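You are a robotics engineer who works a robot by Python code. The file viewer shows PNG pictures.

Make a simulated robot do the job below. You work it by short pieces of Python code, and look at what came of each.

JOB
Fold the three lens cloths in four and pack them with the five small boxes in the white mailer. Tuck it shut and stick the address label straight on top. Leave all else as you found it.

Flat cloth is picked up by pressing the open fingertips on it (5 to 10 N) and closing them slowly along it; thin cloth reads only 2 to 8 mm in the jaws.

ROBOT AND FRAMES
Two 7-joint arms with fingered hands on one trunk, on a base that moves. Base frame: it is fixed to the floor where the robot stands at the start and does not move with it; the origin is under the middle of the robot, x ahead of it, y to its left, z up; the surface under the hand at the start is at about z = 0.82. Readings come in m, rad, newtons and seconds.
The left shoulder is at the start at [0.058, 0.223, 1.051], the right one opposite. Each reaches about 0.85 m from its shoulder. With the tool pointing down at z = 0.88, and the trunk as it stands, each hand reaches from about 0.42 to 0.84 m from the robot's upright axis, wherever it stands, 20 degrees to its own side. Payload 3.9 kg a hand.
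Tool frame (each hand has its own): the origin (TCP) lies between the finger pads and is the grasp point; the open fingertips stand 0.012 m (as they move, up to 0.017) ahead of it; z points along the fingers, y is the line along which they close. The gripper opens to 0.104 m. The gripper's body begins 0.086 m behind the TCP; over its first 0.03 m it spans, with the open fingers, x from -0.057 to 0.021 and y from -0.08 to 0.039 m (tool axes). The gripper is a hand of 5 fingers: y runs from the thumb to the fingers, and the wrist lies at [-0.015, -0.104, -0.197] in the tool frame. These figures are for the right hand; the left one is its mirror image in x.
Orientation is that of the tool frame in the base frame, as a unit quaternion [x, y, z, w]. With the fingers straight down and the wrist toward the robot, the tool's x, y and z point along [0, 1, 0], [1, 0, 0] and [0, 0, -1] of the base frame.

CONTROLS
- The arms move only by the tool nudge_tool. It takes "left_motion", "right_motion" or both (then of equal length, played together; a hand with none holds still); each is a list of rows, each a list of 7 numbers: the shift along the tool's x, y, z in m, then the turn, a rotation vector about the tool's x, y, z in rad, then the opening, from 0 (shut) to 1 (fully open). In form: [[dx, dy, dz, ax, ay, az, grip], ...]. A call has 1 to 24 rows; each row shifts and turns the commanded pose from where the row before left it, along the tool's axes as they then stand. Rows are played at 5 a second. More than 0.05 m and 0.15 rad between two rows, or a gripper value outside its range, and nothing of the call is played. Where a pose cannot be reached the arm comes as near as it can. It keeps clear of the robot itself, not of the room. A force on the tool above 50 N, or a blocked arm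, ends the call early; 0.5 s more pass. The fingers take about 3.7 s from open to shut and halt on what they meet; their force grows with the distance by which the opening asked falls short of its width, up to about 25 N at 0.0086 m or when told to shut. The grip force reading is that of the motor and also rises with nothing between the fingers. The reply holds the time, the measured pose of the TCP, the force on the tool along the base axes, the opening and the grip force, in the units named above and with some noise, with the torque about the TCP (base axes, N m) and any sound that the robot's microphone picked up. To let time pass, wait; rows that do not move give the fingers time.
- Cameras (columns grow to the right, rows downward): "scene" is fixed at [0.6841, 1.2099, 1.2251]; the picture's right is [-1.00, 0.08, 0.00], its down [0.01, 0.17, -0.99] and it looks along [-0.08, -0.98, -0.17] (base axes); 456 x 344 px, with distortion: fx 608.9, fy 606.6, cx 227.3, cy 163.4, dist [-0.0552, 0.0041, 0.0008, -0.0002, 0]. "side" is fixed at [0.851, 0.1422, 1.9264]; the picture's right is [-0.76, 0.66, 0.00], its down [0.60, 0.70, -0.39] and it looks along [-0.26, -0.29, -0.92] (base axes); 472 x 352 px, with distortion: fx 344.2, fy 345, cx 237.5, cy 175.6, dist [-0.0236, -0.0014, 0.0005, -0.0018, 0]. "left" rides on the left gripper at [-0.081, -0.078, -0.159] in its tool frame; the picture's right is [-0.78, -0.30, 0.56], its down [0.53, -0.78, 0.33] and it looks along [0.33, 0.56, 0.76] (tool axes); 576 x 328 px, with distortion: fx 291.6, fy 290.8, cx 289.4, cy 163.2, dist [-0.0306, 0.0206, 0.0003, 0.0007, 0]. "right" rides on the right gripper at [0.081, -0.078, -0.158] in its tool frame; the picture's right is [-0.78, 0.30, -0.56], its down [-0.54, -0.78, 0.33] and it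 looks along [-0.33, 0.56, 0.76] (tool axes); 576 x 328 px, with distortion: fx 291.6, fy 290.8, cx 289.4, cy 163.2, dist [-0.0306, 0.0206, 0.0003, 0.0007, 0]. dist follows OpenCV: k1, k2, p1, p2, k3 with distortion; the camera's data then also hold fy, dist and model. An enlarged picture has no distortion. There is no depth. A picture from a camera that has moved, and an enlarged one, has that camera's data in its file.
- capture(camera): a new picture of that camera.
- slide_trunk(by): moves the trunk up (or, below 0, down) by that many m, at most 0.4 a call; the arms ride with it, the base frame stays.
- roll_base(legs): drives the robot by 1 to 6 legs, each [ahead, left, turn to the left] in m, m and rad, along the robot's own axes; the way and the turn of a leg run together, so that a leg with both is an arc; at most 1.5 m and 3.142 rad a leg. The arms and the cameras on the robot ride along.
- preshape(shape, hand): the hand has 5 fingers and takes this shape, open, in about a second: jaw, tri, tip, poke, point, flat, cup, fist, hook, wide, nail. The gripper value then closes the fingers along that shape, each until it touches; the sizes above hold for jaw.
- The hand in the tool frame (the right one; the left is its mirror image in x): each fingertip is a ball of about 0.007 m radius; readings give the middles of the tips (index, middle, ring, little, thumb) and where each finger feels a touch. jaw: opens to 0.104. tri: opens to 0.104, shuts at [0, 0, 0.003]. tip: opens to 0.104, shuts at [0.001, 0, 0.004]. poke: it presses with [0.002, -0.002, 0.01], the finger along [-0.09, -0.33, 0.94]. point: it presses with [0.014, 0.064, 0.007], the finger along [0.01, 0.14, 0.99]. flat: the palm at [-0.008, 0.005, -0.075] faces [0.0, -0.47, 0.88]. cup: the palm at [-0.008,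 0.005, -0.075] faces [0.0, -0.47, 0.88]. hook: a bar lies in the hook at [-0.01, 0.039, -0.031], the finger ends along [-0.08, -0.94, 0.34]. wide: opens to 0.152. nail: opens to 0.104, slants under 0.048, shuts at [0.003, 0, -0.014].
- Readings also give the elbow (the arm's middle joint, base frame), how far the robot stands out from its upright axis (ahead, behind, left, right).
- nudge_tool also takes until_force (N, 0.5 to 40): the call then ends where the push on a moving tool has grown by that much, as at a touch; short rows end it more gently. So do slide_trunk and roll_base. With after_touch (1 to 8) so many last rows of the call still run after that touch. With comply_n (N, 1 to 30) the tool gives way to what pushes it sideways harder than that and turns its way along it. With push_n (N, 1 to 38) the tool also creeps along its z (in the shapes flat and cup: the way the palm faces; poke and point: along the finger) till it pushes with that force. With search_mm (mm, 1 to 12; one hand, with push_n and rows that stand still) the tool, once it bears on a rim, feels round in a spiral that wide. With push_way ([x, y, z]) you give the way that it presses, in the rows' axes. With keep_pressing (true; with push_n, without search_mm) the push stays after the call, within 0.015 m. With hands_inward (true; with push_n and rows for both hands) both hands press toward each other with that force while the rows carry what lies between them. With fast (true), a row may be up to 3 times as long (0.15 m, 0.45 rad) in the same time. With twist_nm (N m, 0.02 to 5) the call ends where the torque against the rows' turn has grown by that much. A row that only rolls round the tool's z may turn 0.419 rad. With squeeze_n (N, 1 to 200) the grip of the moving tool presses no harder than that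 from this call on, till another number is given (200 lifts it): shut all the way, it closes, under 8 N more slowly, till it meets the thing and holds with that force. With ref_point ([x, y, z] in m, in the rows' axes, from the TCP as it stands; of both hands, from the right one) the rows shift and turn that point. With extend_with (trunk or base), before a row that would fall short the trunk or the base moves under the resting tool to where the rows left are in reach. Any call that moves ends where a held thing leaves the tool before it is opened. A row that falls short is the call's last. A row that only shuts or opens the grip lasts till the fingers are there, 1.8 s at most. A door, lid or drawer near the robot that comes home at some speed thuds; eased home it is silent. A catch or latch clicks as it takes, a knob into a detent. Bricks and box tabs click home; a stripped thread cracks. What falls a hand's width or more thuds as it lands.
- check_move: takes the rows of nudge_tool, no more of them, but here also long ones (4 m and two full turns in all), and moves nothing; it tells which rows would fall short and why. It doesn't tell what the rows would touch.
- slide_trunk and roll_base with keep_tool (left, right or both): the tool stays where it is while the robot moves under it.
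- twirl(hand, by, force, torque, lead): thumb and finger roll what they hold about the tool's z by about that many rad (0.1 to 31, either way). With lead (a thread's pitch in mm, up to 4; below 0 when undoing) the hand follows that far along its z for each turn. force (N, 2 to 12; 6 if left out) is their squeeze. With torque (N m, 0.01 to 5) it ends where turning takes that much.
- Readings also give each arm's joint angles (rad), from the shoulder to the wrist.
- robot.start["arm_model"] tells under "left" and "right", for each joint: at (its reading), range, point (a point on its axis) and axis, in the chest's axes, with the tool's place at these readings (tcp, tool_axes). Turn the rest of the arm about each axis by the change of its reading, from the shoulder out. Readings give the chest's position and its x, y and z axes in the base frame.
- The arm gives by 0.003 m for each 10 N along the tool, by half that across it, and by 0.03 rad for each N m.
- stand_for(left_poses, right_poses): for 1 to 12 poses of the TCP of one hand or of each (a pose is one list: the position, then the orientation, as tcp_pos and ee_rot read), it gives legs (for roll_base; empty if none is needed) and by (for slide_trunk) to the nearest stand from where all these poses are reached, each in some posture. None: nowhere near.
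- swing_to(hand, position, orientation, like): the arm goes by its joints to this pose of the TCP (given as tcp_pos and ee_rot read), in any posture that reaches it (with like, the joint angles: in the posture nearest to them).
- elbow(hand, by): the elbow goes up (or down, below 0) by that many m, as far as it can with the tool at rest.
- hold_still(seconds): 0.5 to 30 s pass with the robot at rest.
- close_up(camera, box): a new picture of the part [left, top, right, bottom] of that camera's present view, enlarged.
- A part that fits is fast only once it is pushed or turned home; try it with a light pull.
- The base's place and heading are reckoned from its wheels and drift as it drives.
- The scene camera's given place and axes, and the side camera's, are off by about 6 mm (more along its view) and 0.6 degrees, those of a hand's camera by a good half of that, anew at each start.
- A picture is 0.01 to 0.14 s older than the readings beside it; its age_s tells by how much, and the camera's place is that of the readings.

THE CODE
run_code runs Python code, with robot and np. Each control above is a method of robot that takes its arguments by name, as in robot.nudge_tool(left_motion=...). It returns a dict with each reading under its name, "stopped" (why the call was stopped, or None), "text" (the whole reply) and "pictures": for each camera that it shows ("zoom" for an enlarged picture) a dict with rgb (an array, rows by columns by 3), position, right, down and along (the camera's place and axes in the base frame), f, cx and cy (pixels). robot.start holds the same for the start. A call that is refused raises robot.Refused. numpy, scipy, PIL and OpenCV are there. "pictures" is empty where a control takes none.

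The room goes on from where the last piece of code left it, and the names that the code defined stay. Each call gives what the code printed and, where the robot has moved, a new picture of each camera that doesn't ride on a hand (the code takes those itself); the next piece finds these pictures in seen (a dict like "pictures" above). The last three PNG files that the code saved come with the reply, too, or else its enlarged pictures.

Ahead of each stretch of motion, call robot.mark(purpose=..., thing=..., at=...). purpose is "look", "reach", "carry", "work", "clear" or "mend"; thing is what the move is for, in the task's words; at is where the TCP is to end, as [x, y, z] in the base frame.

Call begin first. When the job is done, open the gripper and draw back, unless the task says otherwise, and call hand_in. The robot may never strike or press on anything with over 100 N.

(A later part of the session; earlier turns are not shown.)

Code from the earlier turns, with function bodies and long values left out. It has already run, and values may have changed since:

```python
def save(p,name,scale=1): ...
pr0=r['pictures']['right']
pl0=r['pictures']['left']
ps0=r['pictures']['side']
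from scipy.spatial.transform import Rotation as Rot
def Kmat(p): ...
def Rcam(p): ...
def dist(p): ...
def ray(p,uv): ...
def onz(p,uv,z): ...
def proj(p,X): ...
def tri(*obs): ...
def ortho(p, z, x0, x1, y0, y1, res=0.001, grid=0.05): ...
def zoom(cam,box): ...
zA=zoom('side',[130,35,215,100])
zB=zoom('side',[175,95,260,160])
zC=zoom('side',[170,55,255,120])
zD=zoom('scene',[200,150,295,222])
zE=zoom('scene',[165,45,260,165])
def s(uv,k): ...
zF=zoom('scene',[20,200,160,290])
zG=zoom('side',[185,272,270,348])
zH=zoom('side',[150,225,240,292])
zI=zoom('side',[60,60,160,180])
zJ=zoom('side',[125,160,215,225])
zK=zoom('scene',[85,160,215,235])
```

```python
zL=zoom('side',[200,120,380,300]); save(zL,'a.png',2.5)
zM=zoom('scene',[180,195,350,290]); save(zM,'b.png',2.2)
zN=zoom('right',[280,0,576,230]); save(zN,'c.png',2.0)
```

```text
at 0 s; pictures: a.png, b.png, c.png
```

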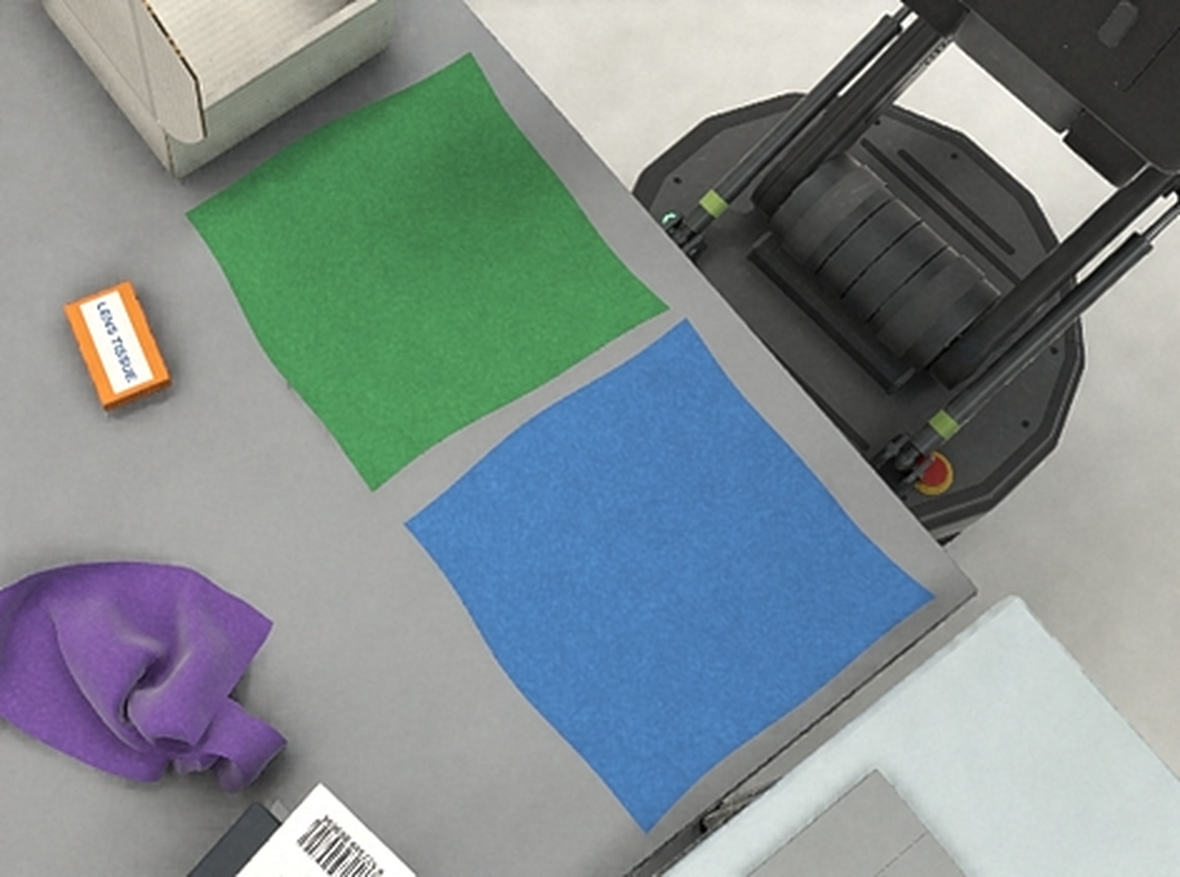

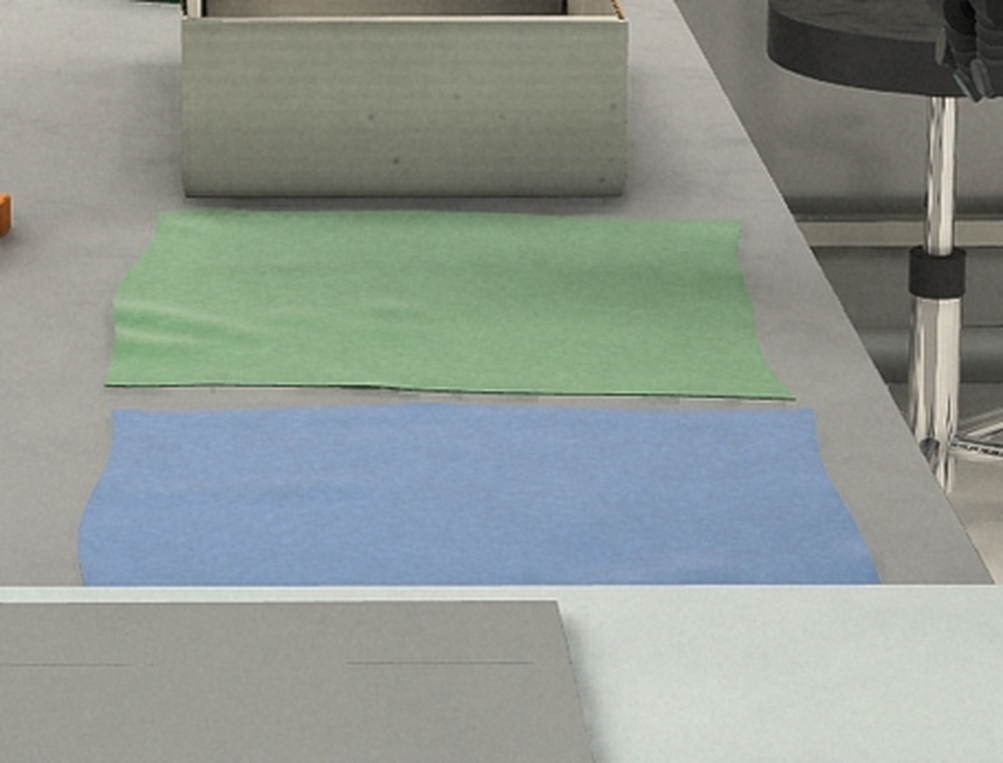

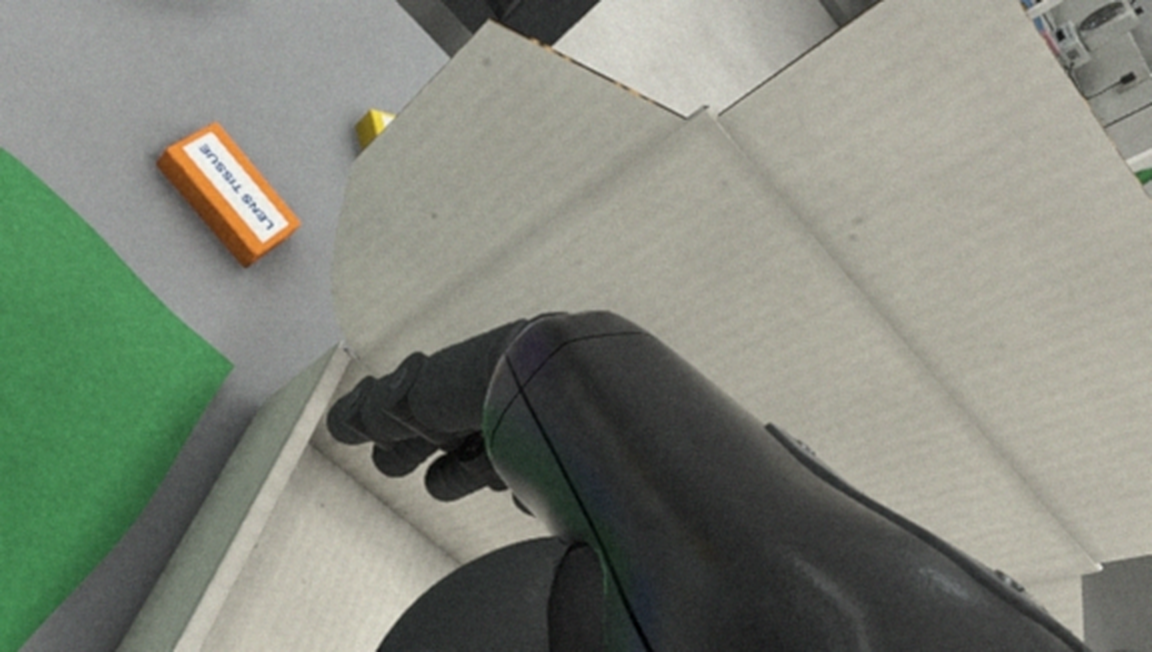

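```python
from scipy.optimize import least_squares
def tag(p,cam,st=None):
    p['cam']=cam
    return p
for p in [ps0,zA,zB,zC,zG,zH,zI,zJ,zL]: tag(p,'side')
for p in [zD,zE,zF,zK,zM]: tag(p,'scene')
for p in [pr0,zN]: tag(p,'right')
tag(pl0,'left')
CAL={c:np.zeros(6) for c in ['side','scene','left','right']}  # shift, turn in camera axes
def fix(p,cal=None):
    c=(cal or CAL)[p['cam']]; R=Rcam(p); U,_,Vt=np.linalg.svd(R); R=U@Vt
    q=dict(p); q['position']=np.array(p['position'])+R.T@c[:3]
    R2=Rot.from_rotvec(c[3:]).as_matrix()@R; q['right'],q['down'],q['along']=R2
    return q
OBS={}  # name -> (list of (pic,uv), dz above table or None)
def ob(name,dz,*o): OBS[name]=([(p,s(uv,k)) for p,uv,k in o],dz)
ob('g_fl',0.001,(pr0,(251,22),2),(zL,(373,491),2.5),(zM,(105,384),2.2))
ob('g_fr',0.001,(pr0,(518,258),2),(zL,(186,214),2.5),(zM,(160,211),2.2),(zN,(234,366),2))
ob('g_nr',0.001,(pr0,(302,543),2),(zL,(471,52),2.5),(zM,(742,220),2.2))
ob('g_nl',0.001,(zL,(669,308),2.5),(zM,(795,398),2.2))
ob('b_fr',0.001,(zL,(404,523),2.5),(zM,(112,409),2.2))
ob('b_nr',0.001,(zL,(686,318),2.5),(zM,(814,408),2.2))
ob('b_fl',0.001,(pl0,(826,78),2),(zL,(647,833),2.5))
ob('b_nl',0.001,(pl0,(1042,346),2),(zL,(935,597),2.5))
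ob('m_flt',None,(zB,(904,268),2.2),(zD,(914,334),2.2),(pr0,(466,489),2))
ob('m_flb',0.002,(zB,(897,408),2.2),(zD,(908,649),2.2),(pr0,(414,502),2))
ob('m_blb',0.002,(zB,(374,736),2.2),(zD,(120,650),2.2))
ob('m_frt',None,(zC,(416,109),2.2),(zD,(816,128),2.2))
ob('t_far',0.0,(zI,(24,356),2.2),(zK,(47,193),2.2))
ob('lab1',None,(zG,(593,95),2.2),(zF,(712,263),2.2))
ob('lab2',None,(zG,(791,287),2.2),(zF,(719,347),2.2))
ob('lab3',None,(zG,(513,613),2.2),(zF,(252,373),2.2))
ob('lab4',None,(zG,(313,409),2.2),(zF,(274,284),2.2))
ob('or1',None,(zJ,(697,275),2.2),(zK,(628,480),2.2),(zN,(297,0),2))
OBS['or1']=(OBS['or1'][0][:2]+[(zN,s((287,221),2))],None)
ob('or2',None,(zJ,(788,239),2.2),(zK,(713,484),2.2),(zN,(263,243),2))
ob('or3',None,(zJ,(871,447),2.2),(zK,(646,541),2.2),(zN,(183,147),2))
ob('or4',None,(zJ,(780,484),2.2),(zK,(557,537),2.2),(zN,(208,131),2))
ob('red_b',0.0005,(zI,(402,481),2.2),(zK,(286,288),2.2))
ob('blue_b',0.0005,(zI,(533,684),2.2),(zK,(214,379),2.2))
ob('yel_b',0.0005,(zJ,(277,566),2.2),(zK,(186,526),2.2))
ob('p_c1',None,(zH,(868,268),2.2),(zF,(911,403),2.2))
ZT=0.825
def bundle(ztab=None,verbose=True,extra=None):
    global ZT,PTS
    names=list(OBS); cams=list(CAL)
    X0=[ (tri(*[(fix(p),uv) for p,uv in OBS[n][0]])[0] if len(OBS[n][0])>1 else onz(fix(OBS[n][0][0][0]),OBS[n][0][0][1],ZT)) for n in names]
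    def res(v,det=False):
        cal={c:v[6*i:6*i+6] for i,c in enumerate(cams)}; zt=v[24]; X=v[25:].reshape(-1,3); r=[];D={}
        cache={}
        for c in cams:
            k=1 if c in('side','scene') else 0.55
            r+=list(cal[c][:3]/(np.array([0.0035,0.0035,0.006])*k))+list(cal[c][3:]/(0.006*k))
        for n,x in zip(names,X):
            ee=[]
            for p,uv in OBS[n][0]:
                if id(p) not in cache: cache[id(p)]=fix(p,cal)
                q=cache[id(p)]; d=np.linalg.norm(x-q['position'])
                e=(proj(q,x)[0]-uv)/p['f']*d; r+=list(e/0.0007); ee.append(round(float(np.linalg.norm(e))*1000,1))
            dz=OBS[n][1]
            if isinstance(dz,np.ndarray): r+=list((x-dz)/0.0012)
            elif dz is not None: r.append((x[2]-zt-dz)/0.0008)
            D[n]=(x,ee)
        if ztab is not None: r.append((zt-ztab)/0.0005)
        return D if det else np.array(r)
    v0=np.concatenate([np.concatenate([CAL[c] for c in cams]),[ZT],np.ravel(X0)])
    o=least_squares(res,v0,loss='soft_l1',f_scale=2,x_scale=0.001,max_nfev=30)
    for i,c in enumerate(cams): CAL[c]=o.x[6*i:6*i+6]
    ZT=o.x[24]; D=res(o.x,True); PTS={n:D[n][0] for n in D}
    print('ZT',ZT,CAL)
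    if verbose:
        for n in D: print(n,D[n][0],D[n][1])
bundle()
```

```text
ZT 0.8198766337498306 {'side': array([-0.0016,  0.0018, -0.0075,  0.0064,  0.0046,  0.0054]), 'scene': array([ 0.0003,  0.0016,  0.006 ,  0.0047, -0.0027, -0.0006]), 'left': array([ 0.0009,  0.0007, -0.0004,  0.0003, -0.0014, -0.0014]), 'right': array([ 0.0001, -0.0007, -0.0021, -0.0013, -0.0013, -0.0014])}
g_fl [ 0.6417 -0.0666  0.8209] [0.2, 0.4, 0.3]
g_fr [ 0.6084 -0.3126  0.8207] [0.9, 0.1, 1.1, 0.1]
g_nr [ 0.3588 -0.2758  0.8213] [0.8, 0.9, 0.4]
g_nl [ 0.3922 -0.0298  0.8207] [0.2, 0.2]
b_fr [ 0.6403 -0.0359  0.8211] [0.2, 0.3]
b_nr [ 0.3883 -0.0165  0.8209] [0.4, 0.4]
b_fl [0.656  0.2141 0.821 ] [0.2, 0.2]
b_nl [0.4047 0.2323 0.8209] [0.1, 0.1]
m_flt [ 0.4023 -0.3214  0.9009] [0.4, 0.1, 0.3]
m_flb [ 0.4032 -0.3206  0.8218] [0.7, 0.6, 1.3]
m_blb [ 0.5971 -0.3375  0.8214] [0.1, 0.4]
m_frt [ 0.3793 -0.6088  0.9018] [0.1, 0.1]
t_far [ 0.9844 -0.9037  0.8199] [0.0, 0.0]
lab1 [0.7975 0.0622 0.8944] [0.1, 0.1]
lab2 [0.7888 0.1381 0.8941] [0.1, 0.1]
lab3 [0.9023 0.1513 0.8944] [0.2, 0.2]
lab4 [0.9113 0.0755 0.8952] [0.0, 0.0]
or1 [ 0.7135 -0.2983  0.8367] [0.5, 0.3, 0.3]
or2 [ 0.6856 -0.291   0.8362] [0.5, 0.1, 0.4]
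or3 [ 0.7072 -0.2232  0.8362] [0.2, 0.5, 0.5]
or4 [ 0.7344 -0.2306  0.8357] [0.8, 0.3, 0.9]
red_b [ 0.8588 -0.6844  0.8206] [0.2, 0.3]
blue_b [ 0.8715 -0.5262  0.8202] [0.2, 0.2]
yel_b [ 0.8595 -0.3126  0.8203] [0.3, 0.3]
p_c1 [ 0.7504 -0.0417  0.8198] [0.0, 0.0]
at 0 s; pictures: none, as the robot has not moved
```

```python
def Z(p,uv,k,z): return onz(fix(p),s(uv,k),z)
def T(*o): return tri(*[(fix(p),s(uv,k)) for p,uv,k in o])
print('red top',T((zI,(273,380),2.2),(zK,(241,182),2.2)),T((zI,(250,423),2.2),(zK,(188,190),2.2)),T((zI,(385,461),2.2),(zK,(286,224),2.2)),T((zI,(407,414),2.2),(zK,(347,213),2.2)))
print('blue top',T((zI,(397,632),2.2),(zK,(124,299),2.2)),T((zI,(414,706),2.2),(zK,(68,326),2.2)),T((zI,(524,671),2.2),(zK,(213,334),2.2)),T((zI,(505,598),2.2),(zK,(269,305),2.2)))
print('yel top',T((zJ,(190,297),2.2),(zK,(290,413),2.2)),T((zJ,(118,520),2.2),(zK,(113,445),2.2)),T((zJ,(267,547),2.2),(zK,(185,472),2.2)),T((zJ,(335,325),2.2),(zK,(360,433),2.2)))
print('or top',T((zJ,(660,276),2.2),(zK,(603,476),2.2)),T((zJ,(755,514),2.2),(zK,(523,541),2.2)),T((zJ,(910,448),2.2),(zK,(674,547),2.2)),T((zJ,(815,216),2.2),(zK,(747,486),2.2)))
print('green top',T((zI,(579,138),2.2),(zK,(789,176),2.2)), Z(zI,(590,158),2.2,0.82), Z(zI,(751,124),2.2,0.82))
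for uv in [(573,89),(579,138),(744,106),(736,56)]: print(Z(zI,uv,2.2,0.843))
print('lid corner L',T((zB,(252,213),2.2),(zN,(706,106),2)))
print('flap L front tip',T((zB,(424,486),2.2),(zN,(490,18),2)))
print('lid corner R',T((zA,(234,238),2.2),(zN,(1099,567),2)))
print('hinge L',T((zB,(343,608),2.2),(zN,(341,342),2)))
print('back right top',Z(zA,(362,648),2.2,0.901))
for n,uv in [('inner FR top',(421,131)),('outer FR',(416,109))]: print(n,Z(zC,uv,2.2,0.901))
for n,uv in [('inner FL top',(877,257)),('outer FL',(904,268)),('frontwall end',(893,266))]: print(n,Z(zB,uv,2.2,0.901))
print('inner floor FR',Z(zC,(440,292),2.2,0.823))
print('notch',Z(zC,(655,393),2.2,0.901),Z(zC,(698,445),2.2,0.901))
print('table edge',[Z(zL,uv,2.5,0.82) for uv in [(975,592),(465,0),(620,877)]], Z(zA,(690,-25),2.2,0.82))
print('base',[Z(zL,uv,2.5,0.25) for uv in [(1083,350),(1060,450),(945,540),(635,190),(690,125),(800,92),(960,135)]])
AM=robot.start['arm_model']
def fk_chest(hand,q,full=False):
    m=AM[hand]; Tm=np.eye(4); pts=[]
    for i in range(7):
        a=np.array(m['axis'][i]);a/=np.linalg.norm(a);p=np.array(m['point'][i])
        pts.append(Tm[:3,:3]@p+Tm[:3,3])
        R=Rot.from_rotvec(a*(q[i]-m['at'][i])).as_matrix(); E=np.eye(4);E[:3,:3]=R;E[:3,3]=p-R@p; Tm=Tm@E
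    P=Tm[:3,:3]@np.array(m['tcp'])+Tm[:3,3]; R=Tm[:3,:3]@np.array(m['tool_axes']).T
    return (P,R,np.array(pts)) if full else (P,R)
ST=robot.start
C=np.array(ST['chest axes']).T; c0=np.array(ST['chest position'])
for h in ['left','right']:
    P,R,pts=fk_chest(h,ST[h+'_joint angles'],True); print(h,C@P+c0,(C@pts.T).T+c0)
```

```text
red top (array([ 0.8821, -0.7678,  0.8495]), [0.0018, 0.0018]) (array([ 0.9045, -0.7518,  0.8493]), [0.0002, 0.0002]) (array([ 0.8585, -0.6815,  0.8479]), [0.0009, 0.0009]) (array([ 0.8341, -0.6991,  0.8487]), [0.0003, 0.0003])
blue top (array([ 0.9115, -0.5914,  0.8374]), [0.0006, 0.0006]) (array([ 0.9275, -0.5473,  0.8368]), [0.0002, 0.0002]) (array([ 0.871 , -0.5256,  0.8375]), [0.0004, 0.0004]) (array([ 0.8546, -0.5696,  0.8387]), [0.0001, 0.0001])
yel top (array([ 0.8314, -0.3899,  0.8392]), [0.0002, 0.0002]) (array([ 0.8865, -0.3458,  0.84  ]), [0.0002, 0.0002]) (array([ 0.8587, -0.3115,  0.8388]), [0.0001, 0.0001]) (array([ 0.8045, -0.3541,  0.8404]), [0.0002, 0.0002])
or top (array([ 0.7218, -0.306 ,  0.836 ]), [0.0001, 0.0001]) (array([ 0.7453, -0.2291,  0.8352]), [0.0001, 0.0001]) (array([ 0.6984, -0.2155,  0.8358]), [0.0004, 0.0004]) (array([ 0.6747, -0.2915,  0.8353]), [0.0001, 0.0001])
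green top (array([ 0.6519, -0.8044,  0.8412]), [0.0005, 0.0005]) [ 0.6516 -0.8056  0.82  ] [ 0.5616 -0.7621  0.82  ]
[ 0.6353 -0.8362  0.843 ]
[ 0.6527 -0.8027  0.843 ]
[ 0.5632 -0.7573  0.843 ]
[ 0.5453 -0.7919  0.843 ]
lid corner L (array([ 0.5949, -0.349 ,  1.0904]), [0.0005, 0.0005])
flap L front tip (array([ 0.601 , -0.2796,  1.0586]), [0.0, 0.0])
lid corner R (array([ 0.5736, -0.6144,  1.0898]), [0.0016, 0.0016])
hinge L (array([ 0.5972, -0.3384,  0.9005]), [0.0019, 0.0019])
back right top [ 0.5742 -0.6246  0.901 ]
inner FR top [ 0.3833 -0.6015  0.901 ]
outer FR [ 0.379  -0.6093  0.901 ]
inner FL top [ 0.406  -0.3289  0.901 ]
outer FL [ 0.4025 -0.3209  0.901 ]
frontwall end [ 0.4045 -0.3235  0.901 ]
inner floor FR [ 0.3845 -0.6012  0.823 ]
notch [ 0.3913 -0.476   0.901 ] [ 0.3936 -0.4527  0.901 ]
table edge [array([0.3815, 0.2476, 0.82  ]), array([ 0.3304, -0.3143,  0.82  ]), array([0.6871, 0.2217, 0.82  ])] [ 0.2917 -0.8469  0.82  ]
base [array([-0.147 ,  0.2032,  0.25  ]), array([-0.042 ,  0.2594,  0.25  ]), array([0.1214, 0.245 , 0.25  ]), array([ 0.0835, -0.2441,  0.25  ]), array([-0.021 , -0.2616,  0.25  ]), array([-0.1465, -0.2097,  0.25  ]), array([-0.2432, -0.0541,  0.25  ])]
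left [0.3918 0.3976 1.0474] [[0.0576 0.1535 1.0513]
 [0.0576 0.2231 1.0513]
 [0.0625 0.3212 1.0499]
 [0.0891 0.5496 1.0601]
 [0.158  0.5175 1.1233]
 [0.287  0.4127 1.2444]
 [0.3202 0.4127 1.2006]]
right [ 0.3985 -0.3068  1.0235] [[ 0.0575 -0.1535  1.0512]
 [ 0.0575 -0.223   1.0513]
 [ 0.05   -0.3078  1.1004]
 [ 0.0511 -0.5032  1.2221]
 [ 0.136  -0.4533  1.2299]
 [ 0.294  -0.3219  1.2208]
 [ 0.3271 -0.3219  1.1768]]
at 0 s; pictures: none, as the robot has not moved
```

```python
from scipy.spatial.transform import Slerp
from scipy.interpolate import PchipInterpolator
R0=np.array([[0,1,0],[1,0,0],[0,0,-1.]]).T
def ori(yaw=0,pitch=0,roll=0):
    return (Rot.from_euler('z',yaw,degrees=True)*Rot.from_euler('y',-pitch,degrees=True)*Rot.from_euler('x',roll,degrees=True)).as_matrix()@R0
GR={'left':1.0,'right':1.0}
def pose(h): return np.array(ST[h+'_tcp_pos'],float),Rot.from_quat(ST[h+'_ee_rot']).as_matrix()
def upd(r,show=True,hands=('left','right')):
    global ST
    ST={**ST,**{k:v for k,v in r.items() if k!='pictures'}}
    if show:
        print('t',r.get('time'),'stopped:',r.get('stopped'))
        known=('time','left_','right_','trunk travel','robot x','stands out','chest')
        for l in r['text'].split('\n'):
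            if l.strip() and (not l.startswith(known) or 'touch' in l.split(':')[0]): print('  >',l)
        for h in hands:
            print('  ',h,np.array(ST[h+'_tcp_pos']),'F',ST[h+'_ft_force'],'w',ST[h+'_grip_width'],'gf',ST[h+'_grasp_force'])
    return r
def sample(h,keys,start=None):
    # keys: (n_rows,pos,R,grip); None keeps the last value. Smooth spline through the keys.
    p,R=start or pose(h); g=GR[h]; t=[0];P=[p];Rs=[R];G=[g]
    for n,pp,RR,gg in keys:
        t.append(t[-1]+n);P.append(np.array(P[-1] if pp is None else pp,float));Rs.append(Rs[-1] if RR is None else RR);G.append(G[-1] if gg is None else gg)
    tt=np.arange(1,t[-1]+1)
    PP=PchipInterpolator(t,np.array(P))(tt) if len(t)>2 else np.array([P[0]+(P[1]-P[0])*k/t[-1] for k in tt])
    RR=Slerp(t,Rot.from_matrix(np.array(Rs)))(tt).as_matrix(); GG=np.interp(tt,t,G)
    return [(a,b,float(c)) for a,b,c in zip(PP,RR,GG)]
def torows(h,path,start=None):
    p,R=start or pose(h); rows=[]
    for pp,RR,g in path:
        rows.append([float(v) for v in list(R.T@(pp-p))+list(Rot.from_matrix(R.T@RR).as_rotvec())+[min(1,max(0,g))]]); p,R=pp,RR
    return rows
def mk(left=None,right=None):
    paths={h:sample(h,k) for h,k in (('left',left),('right',right)) if k}
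    n=max(len(p) for p in paths.values())
    for h in paths: paths[h]+= [paths[h][-1]]*(n-len(paths[h]))
    return {h:torows(h,p) for h,p in paths.items()},paths,n
def lim(rows):
    for h,r in rows.items():
        a=np.array(r); print('  rows',h,len(r),'max step %.3f turn %.3f'%(np.linalg.norm(a[:,:3],axis=1).max(),np.linalg.norm(a[:,3:6],axis=1).max()))
def chk(left=None,right=None):
    rows,paths,n=mk(left,right); lim(rows)
    if n>24:
        k=int(np.ceil(n/24)); idx=list(range(n-1,-1,-k))[::-1]
        rows={h:torows(h,[paths[h][i] for i in idx]) for h in paths}
    r=robot.check_move(**{h+'_motion':v for h,v in rows.items()}); print(r['text']); return r
def go(left=None,right=None,show=True,**kw):
    rows,paths,n=mk(left,right)
    for h,r in rows.items():
        a=np.array(r); m=3 if kw.get('fast') else 1
        assert np.linalg.norm(a[:,:3],axis=1).max()<=0.05*m and np.linalg.norm(a[:,3:6],axis=1).max()<=0.15*m,(h,np.linalg.norm(a[:,:3],axis=1).max(),np.linalg.norm(a[:,3:6],axis=1).max())
    k=int(np.ceil(n/24)); m=int(np.ceil(n/k))
    for i in range(0,n,m):
        r=robot.nudge_tool(**{h+'_motion':v[i:i+m] for h,v in rows.items()},**kw)
        for h in rows: GR[h]=rows[h][min(n,i+m)-1][6]
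        upd(r,show and (i+m>=n or bool(r['stopped'])),hands=tuple(rows))
        if r['stopped']: break
    for h in rows:
        p,R=pose(h); e=p-paths[h][-1][0]; a=Rot.from_matrix(R.T@paths[h][-1][1]).magnitude()
        if show and (np.linalg.norm(e)>0.002 or a>0.02): print('   off target',h,e,round(a,3))
    return r
def cap(cam): return fix(tag(robot.capture(camera=cam)['pictures'][cam],cam))
def zm(cam,box): return fix(tag(zoom(cam,box),cam))
print('next table',T((pl0,(1020,393),2),(zL,(1015,594),2.5)))
print('plate',T((pl0,(825,207),2),(zL,(877,769),2.5),(zM,(558,601),2.2)))
for yaw in (0,20):
    print('--- yaw',yaw)
    chk(left=[(1,[0.625,0.185,0.88],ori(-yaw),.4),(1,[0.625,0.185,0.83],None,.4),(1,[0.53,0.19,0.94],None,0),(1,[0.42,0.2,0.84],None,0)],
        right=[(1,[0.612,0.0,0.95],ori(yaw),.4),(1,[0.612,0.0,0.83],None,.4),(1,[0.52,0.01,0.94],None,0),(1,[0.41,0.015,0.84],None,0)])
```

```text
next table (array([0.3801, 0.2617, 0.8601]), [0.0003, 0.0003])
plate (array([0.5295, 0.2775, 0.8643]), [0.0007, 0.0007, 0.0003])
--- yaw 0
  rows left 4 max step 0.357 turn 0.005
  rows right 4 max step 0.381 turn 0.000
right hand would fall short: row 1, 2, 3, 4 (row 1: joint 2 at its end (1 is at the shoulder); short by 0.115 m and 0.0 rad; another posture of the arm reaches the last pose; with extend_with the robot looks for a place from which the rows are in reach)
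left fingertips at the last pose, as now bent (base frame): [[0.478, 0.194, 0.838], [0.479, 0.211, 0.837], [0.48, 0.228, 0.841], [0.477, 0.243, 0.86], [0.361, 0.2, 0.839]]
right fingertips at the last pose, as now bent (base frame): [[0.468, 0.021, 0.837], [0.469, 0.004, 0.836], [0.469, -0.013, 0.84], [0.467, -0.028, 0.859], [0.351, 0.015, 0.838]]
--- yaw 20
  rows left 4 max step 0.357 turn 0.346
  rows right 4 max step 0.381 turn 0.349
right hand would fall short: row 1, 2, 3, 4 (row 1: joint 1, 2 at its end (1 is at the shoulder); short by 0.092 m and 0.07 rad; another posture of the arm reaches the last pose; with extend_with the robot looks for a place from which the rows are in reach)
left fingertips at the last pose, as now bent (base frame): [[0.472, 0.174, 0.838], [0.479, 0.19, 0.837], [0.486, 0.206, 0.841], [0.488, 0.221, 0.86], [0.365, 0.22, 0.839]]
right fingertips at the last pose, as now bent (base frame): [[0.462, 0.04, 0.837], [0.469, 0.024, 0.836], [0.475, 0.008, 0.84], [0.478, -0.006, 0.859], [0.355, -0.006, 0.838]]
at 0 s; pictures: scene, side
```

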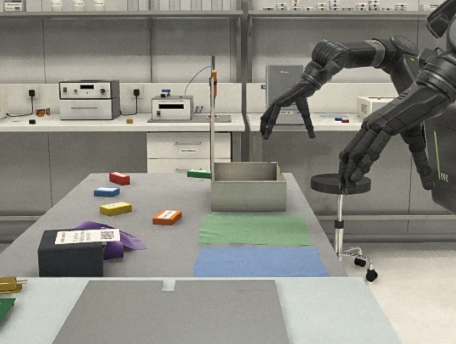

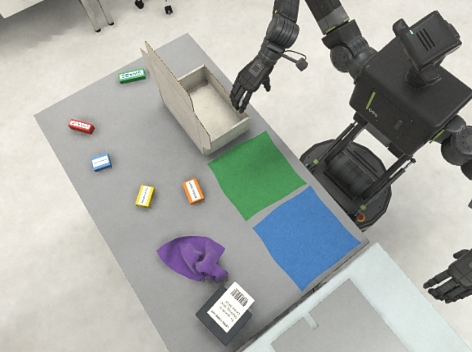

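```python
print('next table edge',[Z(zL,uv,2.5,0.86) for uv in [(1015,594),(840,730),(655,877)]])
LO=np.array(AM['left']['range'])[:,0];HI=np.array(AM['left']['range'])[:,1]
_A={h:np.array(AM[h]['axis'])/np.linalg.norm(AM[h]['axis'],axis=1)[:,None] for h in AM};_P={h:np.array(AM[h]['point']) for h in AM}
def rodr(a,t):
    K=np.array([[0,-a[2],a[1]],[a[2],0,-a[0]],[-a[1],a[0],0]]);return np.eye(3)+np.sin(t)*K+(1-np.cos(t))*K@K
def fkj(h,q):
    R=np.eye(3);t=np.zeros(3);pts=[];ax=[]
    for i in range(7):
        a=_A[h][i];p=_P[h][i];pts.append(R@p+t);ax.append(R@a)
        E=rodr(a,q[i]-AM[h]['at'][i]);t=t+R@(p-E@p);R=R@E
    P=R@np.array(AM[h]['tcp'])+t;pts=np.array(pts);ax=np.array(ax)
    J=np.vstack([np.cross(ax,P-pts).T,ax.T])
    return P,R@np.array(AM[h]['tool_axes']).T,J,pts
def chest(dx=0,dy=0,dz=0,dth=0):
    C=np.array(ST['chest axes']).T;c=np.array(ST['chest position']);b=np.array(list(ST['robot x, y, heading'][:2])+[0])
    Rz=Rot.from_euler('z',dth,degrees=True).as_matrix()
    return Rz@C,Rz@(c-b)+b+np.array([dx,dy,dz])
def ik(h,P,R,q0,ch=None,it=60,center=0.3):
    C,c=ch or chest();Pd=C.T@(np.array(P)-c);Rd=C.T@R;q=np.array(q0,float)
    for k in range(it):
        p,r,J,pts=fkj(h,q);e=np.r_[Pd-p,0.3*Rot.from_matrix(Rd@r.T).as_rotvec()];J=J.copy();J[3:]*=0.3
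        Ji=J.T@np.linalg.inv(J@J.T+1e-4*np.eye(6));dq=Ji@e
        if k<it-8:
            g=0.02*(1/(q-LO+0.03)**2-1/(HI-q+0.03)**2);g=(np.eye(7)-Ji@J)@g*center;n=np.linalg.norm(g)
            dq+=g*min(1,0.06/(n+1e-9))
        n=np.abs(dq).max();q=np.clip(q+dq*min(1,0.25/(n+1e-9)),LO,HI)
    p,r,J,pts=fkj(h,q);err=np.linalg.norm(np.r_[Pd-p,0.3*Rot.from_matrix(Rd@r.T).as_rotvec()])
    return q,err,np.minimum(q-LO,HI-q).min(),(C@pts.T).T+c
def tryp(h,poses,ch=None,q=None,v=True):
    q=ST[h+'_joint angles'] if q is None else q;worst=9;we=0
    for P,R in poses:
        q,e,m,pts=ik(h,P,R,q,ch);worst=min(worst,m);we=max(we,e)
        if v: print(h,np.round(P,3),'err %.3f marg %.2f'%(e,m),np.round(q,2),'elbow',np.round(pts[3],2))
    return round(we,3),round(worst,2)
for dz in (0,0.1,0.2):
  for dx,dy in ((0,0),(0,0.1),(-0.08,0.1)):
    for yaw in (0,25):
        ch=chest(dx,dy,dz)
        a=tryp('left',[([0.625,0.185,0.83],ori(-yaw)),([0.53,0.19,0.94],ori(-yaw)),([0.42,0.2,0.84],ori(-yaw))],ch,v=False)
        b=tryp('right',[([0.612,0,0.83],ori(yaw)),([0.52,0.01,0.94],ori(yaw)),([0.41,0.015,0.84],ori(yaw))],ch,v=False)
        print(dz,dx,dy,yaw,a,b)
tryp('right',[([0.612,0,0.83],ori(25)),([0.52,0.01,0.94],ori(25)),([0.41,0.015,0.84],ori(25))],chest(0,0.1,0.1))
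```

```text
next table edge [array([0.38  , 0.2615, 0.86  ]), array([0.5284, 0.2464, 0.86  ]), array([0.6771, 0.2327, 0.86  ])]
0 0 0 0 (np.float64(0.0), np.float64(0.09)) (np.float64(0.19), np.float64(0.0))
0 0 0 25 (np.float64(0.0), np.float64(0.15)) (np.float64(0.146), np.float64(0.0))
0 0 0.1 0 (np.float64(0.0), np.float64(0.16)) (np.float64(0.053), np.float64(0.0))
0 0 0.1 25 (np.float64(0.0), np.float64(0.17)) (np.float64(0.011), np.float64(0.0))
0 -0.08 0.1 0 (np.float64(0.0), np.float64(0.44)) (np.float64(0.144), np.float64(0.0))
0 -0.08 0.1 25 (np.float64(0.0), np.float64(0.46)) (np.float64(0.118), np.float64(0.0))
0.1 0 0 0 (np.float64(0.0), np.float64(0.17)) (np.float64(0.244), np.float64(0.0))
0.1 0 0 25 (np.float64(0.0), np.float64(0.23)) (np.float64(0.205), np.float64(0.0))
0.1 0 0.1 0 (np.float64(0.0), np.float64(0.24)) (np.float64(0.123), np.float64(0.0))
0.1 0 0.1 25 (np.float64(0.0), np.float64(0.25)) (np.float64(0.088), np.float64(0.0))
0.1 -0.08 0.1 0 (np.float64(0.0), np.float64(0.51)) (np.float64(0.204), np.float64(0.0))
0.1 -0.08 0.1 25 (np.float64(0.0), np.float64(0.53)) (np.float64(0.183), np.float64(0.0))
0.2 0 0 0 (np.float64(0.0), np.float64(0.36)) (np.float64(0.326), np.float64(0.0))
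0.2 0 0 25 (np.float64(0.0), np.float64(0.42)) (np.float64(0.293), np.float64(0.0))
0.2 0 0.1 0 (np.float64(0.0), np.float64(0.43)) (np.float64(0.225), np.float64(0.0))
0.2 0 0.1 25 (np.float64(0.0), np.float64(0.43)) (np.float64(0.199), np.float64(0.0))
0.2 -0.08 0.1 0 (np.float64(0.0), np.float64(0.53)) (np.float64(0.294), np.float64(0.0))
0.2 -0.08 0.1 25 (np.float64(0.0), np.float64(0.56)) (np.float64(0.279), np.float64(0.0))
right [0.612 0.    0.83 ] err 0.088 marg 0.00 [-1.15  2.57  0.88  1.53  1.12 -0.49  1.04] elbow [ 0.34 -0.29  1.21]
right [0.52 0.01 0.94] err 0.000 marg 0.07 [-1.03  2.49  1.06  1.97  1.13 -0.81  1.12] elbow [ 0.31 -0.31  1.24]
right [0.41  0.015 0.84 ] err 0.001 marg 0.00 [-1.13  2.57  0.81  2.29  0.52 -0.92  1.75] elbow [ 0.33 -0.29  1.21]
at 0 s; pictures: none, as the robot has not moved
```

```python
rng=np.random.default_rng(0)
def sols(h,P,R,ch=None,n=25):
    out=[]
    for i in range(n):
        q,e,m,pts=ik(h,P,R,rng.uniform(LO,HI),ch,it=120)
        if e<0.002 and not any(np.abs(q-o[0]).max()<0.3 for o in out): out.append((q,m,pts[3]))
    return sorted(out,key=lambda o:-o[1])
for dz in (0,0.15):
  ch=chest(-0.05,0.1,dz)
  for h,P,R in [('right',[0.612,0,0.83],ori(25)),('right',[0.41,0.015,0.84],ori(25)),('left',[0.625,0.185,0.83],ori(-25))]:
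    print(dz,h,P)
    for q,m,el in sols(h,P,R,ch): print('   ',np.round(q,2),'m %.2f'%m,np.round(el,2))
```

```text
0 right [0.612, 0, 0.83]
    [ 1.2   0.28 -0.66  1.33  0.7  -1.41  0.15] m 0.60 [ 0.29 -0.2   0.9 ]
    [ 1.75  0.51 -1.66  1.33 -1.83  0.9  -2.64] m 0.36 [ 0.3  -0.26  1.05]
    [ 1.06 -0.03 -0.18  1.33 -2.86  1.58  2.97] m 0.00 [ 0.28 -0.11  0.86]
0 right [0.41, 0.015, 0.84]
    [ 1.5   0.76 -1.35  2.19  0.93 -1.35  0.99] m 0.32 [ 0.25 -0.33  1.  ]
    [ 1.77  0.77 -1.66  2.19  0.98 -1.17  1.12] m 0.32 [ 0.26 -0.34  1.06]
    [ 1.98  0.74 -1.89  2.19 -2.14  1.04 -1.92] m 0.32 [ 0.26 -0.33  1.11]
    [-0.98  2.46  1.04  2.19  1.01 -0.9   1.32] m 0.10 [ 0.25 -0.32  1.15]
    [-0.98  2.46  1.03  2.19 -2.13  0.9  -1.82] m 0.10 [ 0.25 -0.32  1.15]
0 left [0.625, 0.185, 0.83]
    [ 1.7   0.44 -1.59  1.24  1.28 -0.93  0.46] m 0.84 [0.31 0.45 1.04]
    [ 1.26  0.26 -0.73  1.24  0.72 -1.35  0.17] m 0.65 [0.3  0.39 0.92]
    [ 1.81  0.43 -1.78  1.24 -1.74  0.83 -2.65] m 0.35 [0.31 0.44 1.07]
    [ 1.11 -0.03 -0.23  1.24 -2.84  1.53  3.  ] m 0.00 [0.28 0.31 0.87]
0.15 right [0.612, 0, 0.83]
    [ 1.35  0.43 -1.45  1.16  1.01 -0.78  0.43] m 0.83 [ 0.29 -0.24  1.09]
    [ 1.16  0.38 -1.09  1.16  0.83 -0.94  0.27] m 0.78 [ 0.27 -0.23  1.04]
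    [ 1.02  0.28 -0.77  1.16  0.66 -1.06  0.11] m 0.68 [ 0.26 -0.2   1.  ]
    [ 1.57  0.42 -1.87  1.16 -1.94  0.59 -2.56] m 0.44 [ 0.31 -0.24  1.14]
    [ 0.88  0.05 -0.3   1.16 -2.79  1.2   2.97] m 0.03 [ 0.24 -0.13  0.97]
0.15 right [0.41, 0.015, 0.84]
    [ 0.53  0.43 -0.66  2.04  0.36 -1.41  0.38] m 0.47 [ 0.13 -0.25  0.92]
    [ 0.82  0.65 -1.05  2.04  0.48 -1.26  0.72] m 0.47 [ 0.18 -0.31  0.99]
    [ 1.29  0.74 -1.61  2.04  0.54 -1.07  1.1 ] m 0.47 [ 0.24 -0.33  1.09]
    [ 1.21  0.74 -1.52  2.04 -2.6   1.1  -2.1 ] m 0.26 [ 0.23 -0.33  1.07]
0.15 left [0.625, 0.185, 0.83]
    [ 1.41  0.37 -1.54  1.07  1.08 -0.73  0.42] m 0.77 [0.3  0.42 1.1 ]
    [ 1.17  0.3  -1.05  1.07  0.81 -0.94  0.23] m 0.71 [0.28 0.4  1.04]
    [ 1.01  0.17 -0.65  1.07  0.56 -1.08  0.03] m 0.57 [0.26 0.37 1.  ]
    [ 1.55  0.35 -1.83  1.07 -1.9   0.6  -2.63] m 0.37 [0.32 0.42 1.14]
at 0 s; pictures: none, as the robot has not moved
```

```python
QG=[1.3,0.45,-1.3,1.3,0.95,-0.95,0.4]
for dz in (0.1,0.2):
  for dx,dy in ((0,0),(-0.05,0),(-0.05,-0.04)):
    ch=chest(dx,dy,dz); yaw=20; o=[]
    o.append(tryp('left',[([0.625,0.18,0.83],ori(-yaw)),([0.53,0.19,0.94],ori(-yaw,10)),([0.42,0.19,0.84],ori(-yaw,20))],ch,QG,v=False))
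    o.append(tryp('right',[([0.612,0.005,0.83],ori(yaw)),([0.52,0.01,0.94],ori(yaw,10)),([0.41,0.02,0.84],ori(yaw,20))],ch,QG,v=False))
    o.append(tryp('left',[([0.61,-0.10,0.83],ori(-yaw)),([0.51,-0.085,0.94],ori(-yaw,10)),([0.40,-0.07,0.84],ori(-yaw,20))],ch,QG,v=False))
    o.append(tryp('right',[([0.585,-0.27,0.83],ori(yaw)),([0.49,-0.25,0.94],ori(yaw,10)),([0.38,-0.24,0.84],ori(yaw,20))],ch,QG,v=False))
    o.append(tryp('left',[([0.46,0.0,0.83],ori(-60)),([0.46,0.0,0.83],ori(-90)),([0.47,0.1,0.93],ori(-90)),([0.47,0.21,0.84],ori(-90))],ch,QG,v=False))
    o.append(tryp('right',[([0.43,-0.06,0.83],ori(50)),([0.43,-0.06,0.83],ori(82)),([0.42,-0.16,0.93],ori(82)),([0.41,-0.27,0.84],ori(82))],ch,QG,v=False))
    print(dz,dx,dy,[(float(a),float(b)) for a,b in o])
ch=chest(0,0,0.15)
for h,P,R in [('right',[0.58,-0.02,0.98],ori(20)),('left',[0.58,0.21,0.98],ori(-20))]:
    q1,e,m,_=ik(h,P,R,QG,ch); q0=np.array(ST[h+'_joint angles']); print(h,q1,e,m)
    for a in np.linspace(0,1,7):
        p,r,J,pts=fkj(h,q0+a*(q1-q0)); print('  ',ch[0]@p+ch[1],ch[0]@pts[3]+ch[1],(ch[0]@r)[:,2])
```

```text
0.1 0 0 [(0.0, 0.12), (0.0, 0.27), (0.0, 0.36), (0.0, 0.06), (0.0, 0.63), (0.0, 0.41)]
0.1 -0.05 0 [(0.0, 0.27), (0.0, 0.4), (0.0, 0.32), (0.0, 0.19), (0.0, 0.73), (0.0, 0.59)]
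0.1 -0.05 -0.04 [(0.0, 0.3), (0.0, 0.48), (0.0, 0.39), (0.0, 0.16), (0.0, 0.7), (0.0, 0.63)]
0.2 0 0 [(0.0, 0.38), (0.0, 0.51), (0.0, 0.35), (0.0, 0.32), (0.0, 0.81), (0.0, 0.56)]
0.2 -0.05 0 [(0.0, 0.5), (0.0, 0.5), (0.0, 0.18), (0.0, 0.43), (0.0, 0.77), (0.0, 0.76)]
0.2 -0.05 -0.04 [(0.0, 0.53), (0.0, 0.38), (0.0, 0.34), (0.0, 0.4), (0.0, 0.81), (0.0, 0.75)]
right [ 1.4852  0.4201 -1.3077  1.6529  0.8712 -1.3067  0.857 ] 3.152365453436201e-16 0.700422139479594
   [ 0.3985 -0.3068  1.1735] [ 0.0511 -0.5032  1.3721] [ 0.0005  0.0008 -1.    ]
   [ 0.4281 -0.3609  1.1471] [ 0.049  -0.5405  1.284 ] [ 0.0608  0.1829 -0.9813]
   [ 0.4641 -0.3674  1.092 ] [ 0.0819 -0.5503  1.1981] [ 0.0584  0.3252 -0.9439]
   [ 0.5073 -0.3192  1.0344] [ 0.1439 -0.5319  1.1314] [-0.0009  0.3999 -0.9166]
   [ 0.5462 -0.2287  0.9944] [ 0.2215 -0.4873  1.0963] [-0.0783  0.3744 -0.924 ]
   [ 0.5703 -0.1209  0.9774] [ 0.2978 -0.4209  1.0971] [-0.1031  0.2331 -0.967 ]
   [ 0.5801 -0.02    0.98  ] [ 0.3561 -0.339   1.1296] [ 0. -0. -1.]
left [ 1.383   0.8839 -1.1652  1.7638  1.0731 -1.1604  0.5084] 2.510484827871316e-16 0.7494526938638522
   [0.3918 0.3976 1.1974] [0.0891 0.5496 1.2101] [ 0.0018  0.0005 -1.0001]
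   [0.4364 0.378  1.1696] [0.1234 0.5446 1.1988] [-0.0009 -0.0289 -0.9997]
   [0.477  0.3533 1.1373] [0.1565 0.5356 1.1865] [-0.006  -0.0451 -0.9991]
   [0.5125 0.3237 1.1011] [0.1879 0.523  1.1734] [-0.011  -0.0488 -0.9988]
   [0.5419 0.2896 1.0622] [0.2172 0.5068 1.1597] [-0.0133 -0.041  -0.9992]
   [0.5645 0.2515 1.0214] [0.2442 0.4872 1.1457] [-0.0103 -0.0239 -0.9998]
   [0.5801 0.21   0.98  ] [0.2684 0.4647 1.1316] [-0.     -0.     -1.0001]
at 0 s; pictures: none, as the robot has not moved
```

```python
robot.mark(purpose='reach',thing='blue lens cloth',at=[0.612,0.005,0.83])
r=upd(robot.slide_trunk(by=0.19)); print(r['text'])
ch=chest()
for h,P,R in [('right',[0.50,-0.03,1.0],ori(20))]:
    q1,e,m,_=ik(h,P,R,QG,ch); q0=np.array(ST[h+'_joint angles']); print(h,q1,e,m)
    for a in np.linspace(0,1,7):
        p,r,J,pts=fkj(h,q0+a*(q1-q0)); print('  ',ch[0]@p+ch[1],ch[0]@pts[3]+ch[1],(ch[0]@r)[:,2])
pr1=cap('right'); pl1=cap('left'); save(pr1,'a.png',2); save(pl1,'b.png',2)
```

```text
t 2.9 stopped: None
   left [0.3911 0.3983 1.2366] F [0.0, -0.1, 0.0] w 0.1036 gf 0.0
   right [ 0.3983 -0.3068  1.2121] F [-0.1, 0.2, 0.0] w 0.1037 gf 0.1
time: 2.9
left_tcp_pos: [0.3911, 0.3983, 1.2366]
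left_ee_rot: [0.708, 0.706, 0.001, 0.001]
left_ft_force: [0.0, -0.1, 0.0]
left_moment: [0.01, -0.01, 0.0]
left_grip_width: 0.1036
left_grasp_force: 0.0
left_shape: jaw
left_fingertips: [[-0.0063, 0.0586, 0.0036], [0.0113, 0.0584, 0.004], [0.0273, 0.0598, -0.0003], [0.043, 0.0569, -0.0189], [0.0001, -0.0597, 0.0014]]
left_joint angles: [1.136, 1.311, -0.394, 1.974, 1.398, -1.756, 0.496]
left_elbow: [0.102, 0.538, 1.229]
right_tcp_pos: [0.3983, -0.3068, 1.2121]
right_ee_rot: [0.707, 0.707, -0.001, 0.001]
right_ft_force: [-0.1, 0.2, 0.0]
right_moment: [-0.03, 0.0, -0.02]
right_grip_width: 0.1037
right_grasp_force: 0.1
right_shape: jaw
right_fingertips: [[0.0058, 0.0583, 0.003], [-0.011, 0.0585, 0.0042], [-0.0282, 0.0589, -0.0005], [-0.0431, 0.0563, -0.0183], [0.0001, -0.059, 0.002]]
right_joint angles: [-0.075, 2.161, 0.337, 2.136, 1.728, -0.956, 0.826]
right_elbow: [0.044, -0.491, 1.437]
trunk travel left (down, up): [-0.365, 0.026]
robot x, y, heading: [-0.0004, 0.0003, -0.001]
stands out: [0.47, 0.32, 0.61, 0.57]
chest position: [-0.0292, 0.0005, 1.2508]
chest axes: [[1.0, 0.0, -0.0032], [0.0, 1.0, -0.0004], [0.0032, 0.0004, 1.0]]
right [ 1.2722  0.4919 -1.3617  1.7942  0.8078 -1.2947  0.9533] 2.8637230831135353e-16 0.7123857050432303
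   [ 0.3983 -0.3069  1.2125] [ 0.0442 -0.4914  1.4371] [-0.0006 -0.0003 -1.    ]
   [ 0.4043 -0.3842  1.1781] [ 0.0157 -0.5344  1.3547] [ 0.046   0.143  -0.9886]
   [ 0.4177 -0.3983  1.1111] [ 0.0265 -0.5505  1.2645] [ 0.0368  0.2782 -0.9598]
   [ 0.4456 -0.3468  1.0446] [ 0.0749 -0.5384  1.1876] [-0.023   0.3636 -0.9313]
   [ 0.4762 -0.2487  1.0032] [ 0.1489 -0.4997  1.1415] [-0.0986  0.3526 -0.9306]
   [ 0.4951 -0.1339  0.9913] [ 0.2294 -0.4383  1.1351] [-0.1178  0.2228 -0.9677]
   [ 0.5  -0.03  1.  ] [ 0.2965 -0.3603  1.1666] [ 0. -0. -1.]
at 3 s; pictures: scene, side, a.png, b.png
```

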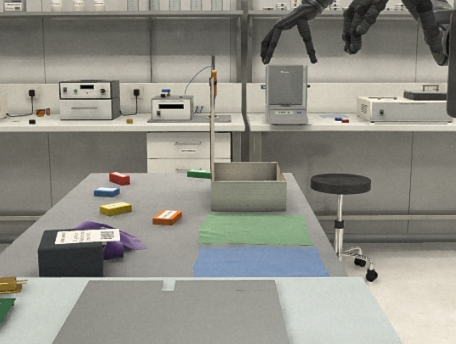

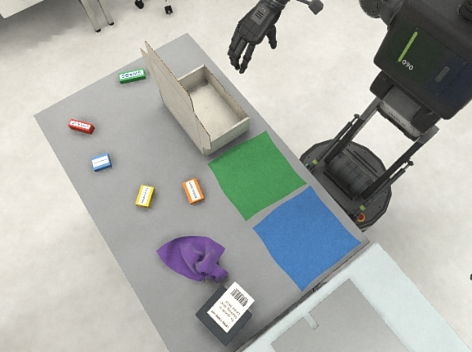

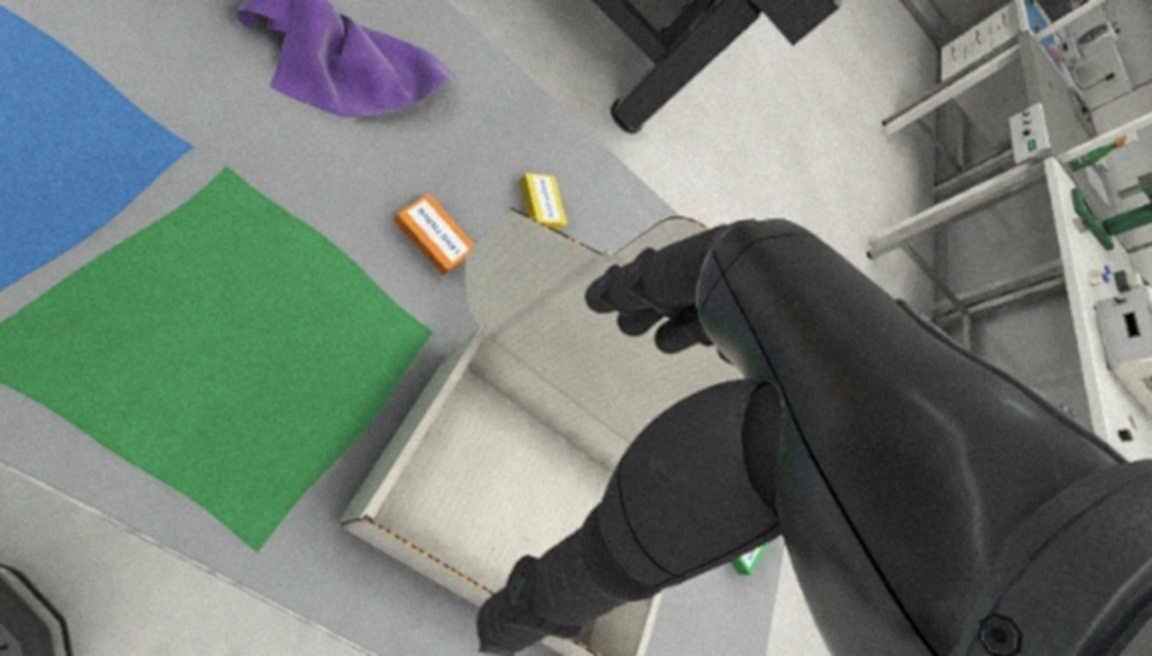

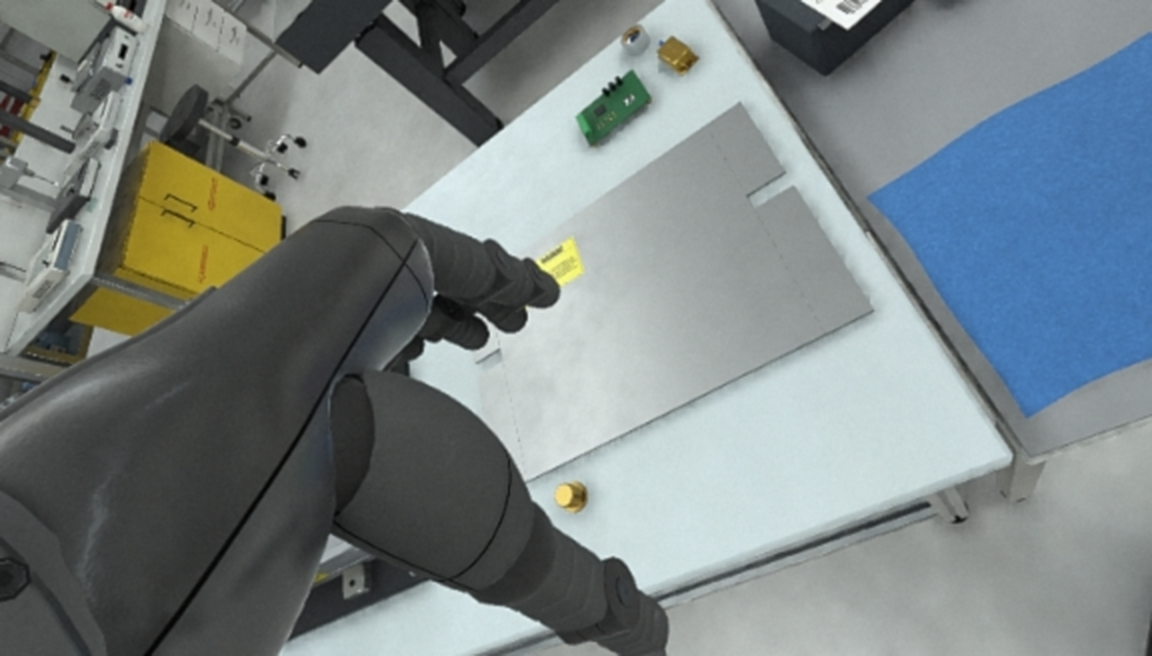

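```python
def raw(p): # pictures are kept as told; fix() applies the present calibration
    return p
def capr(cam): return tag(robot.capture(camera=cam)['pictures'][cam],cam)
def zmr(cam,box): return tag(zoom(cam,box),cam)
pr1=capr('right'); pl1=capr('left')
def add(name,p,uv,k): OBS[name][0].append((p,s(uv,k)))
add('b_fr',pr1,(192,147),2);add('g_fl',pr1,(226,167),2);add('g_fr',pr1,(432,331),2);add('g_nr',pr1,(258,551),2);add('m_flb',pr1,(341,522),2)
add('b_fl',pl1,(868,197),2);add('b_nl',pl1,(1028,417),2)
bundle(verbose=False)
q1,e,m,_=ik('right',[0.50,-0.03,1.0],ori(20),QG)
r=upd(robot.swing_to(hand='right',position=[0.50,-0.03,1.0],orientation=list(Rot.from_matrix(ori(20)).as_quat()),like=list(q1)))
print(ST['right_joint angles'],ST['chest position'])
yaw=20
chk(left=[(1,[0.6,0.19,0.95],ori(-yaw),.4),(1,[0.625,0.18,0.83],None,.4),(1,[0.53,0.19,0.94],ori(-yaw,10),0),(1,[0.42,0.19,0.84],ori(-yaw,20),0)],
    right=[(1,[0.59,0.0,0.93],ori(yaw),.4),(1,[0.612,0.005,0.83],None,.4),(1,[0.52,0.01,0.94],ori(yaw,10),0),(1,[0.41,0.02,0.84],ori(yaw,20),0)])
pr2=capr('right'); save(pr2,'a.png',2)
```

```text
ZT 0.8171153065892603 {'side': array([-0.0021,  0.0014, -0.0075,  0.0068,  0.0049,  0.006 ]), 'scene': array([ 0.0012,  0.0034,  0.0044,  0.0049, -0.0021, -0.0006]), 'left': array([ 0.0008,  0.0012, -0.0005,  0.0029, -0.0036, -0.0023]), 'right': array([ 0.0007, -0.0011, -0.0019,  0.0038, -0.0001, -0.0009])}
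t 7.4 stopped: None
   left [0.3933 0.3989 1.2363] F [-0.3, 0.1, 0.0] w 0.1036 gf 0.1
   right [ 0.4997 -0.0299  0.9998] F [0.3, 0.2, 0.1] w 0.1037 gf 0.0
[1.239, 0.492, -1.321, 1.803, 0.792, -1.314, 0.93] [-0.0278, 0.0018, 1.2516]
  rows left 4 max step 0.410 turn 0.346
  rows right 4 max step 0.149 turn 0.175
every row is in reach
left fingertips at the last pose, as now bent (base frame): [[0.47, 0.165, 0.858], [0.477, 0.18, 0.858], [0.483, 0.196, 0.862], [0.479, 0.214, 0.879], [0.369, 0.208, 0.819]]
right fingertips at the last pose, as now bent (base frame): [[0.461, 0.045, 0.857], [0.468, 0.029, 0.857], [0.472, 0.013, 0.86], [0.469, -0.004, 0.878], [0.359, 0.002, 0.818]]
at 7 s; pictures: scene, side, a.png
```

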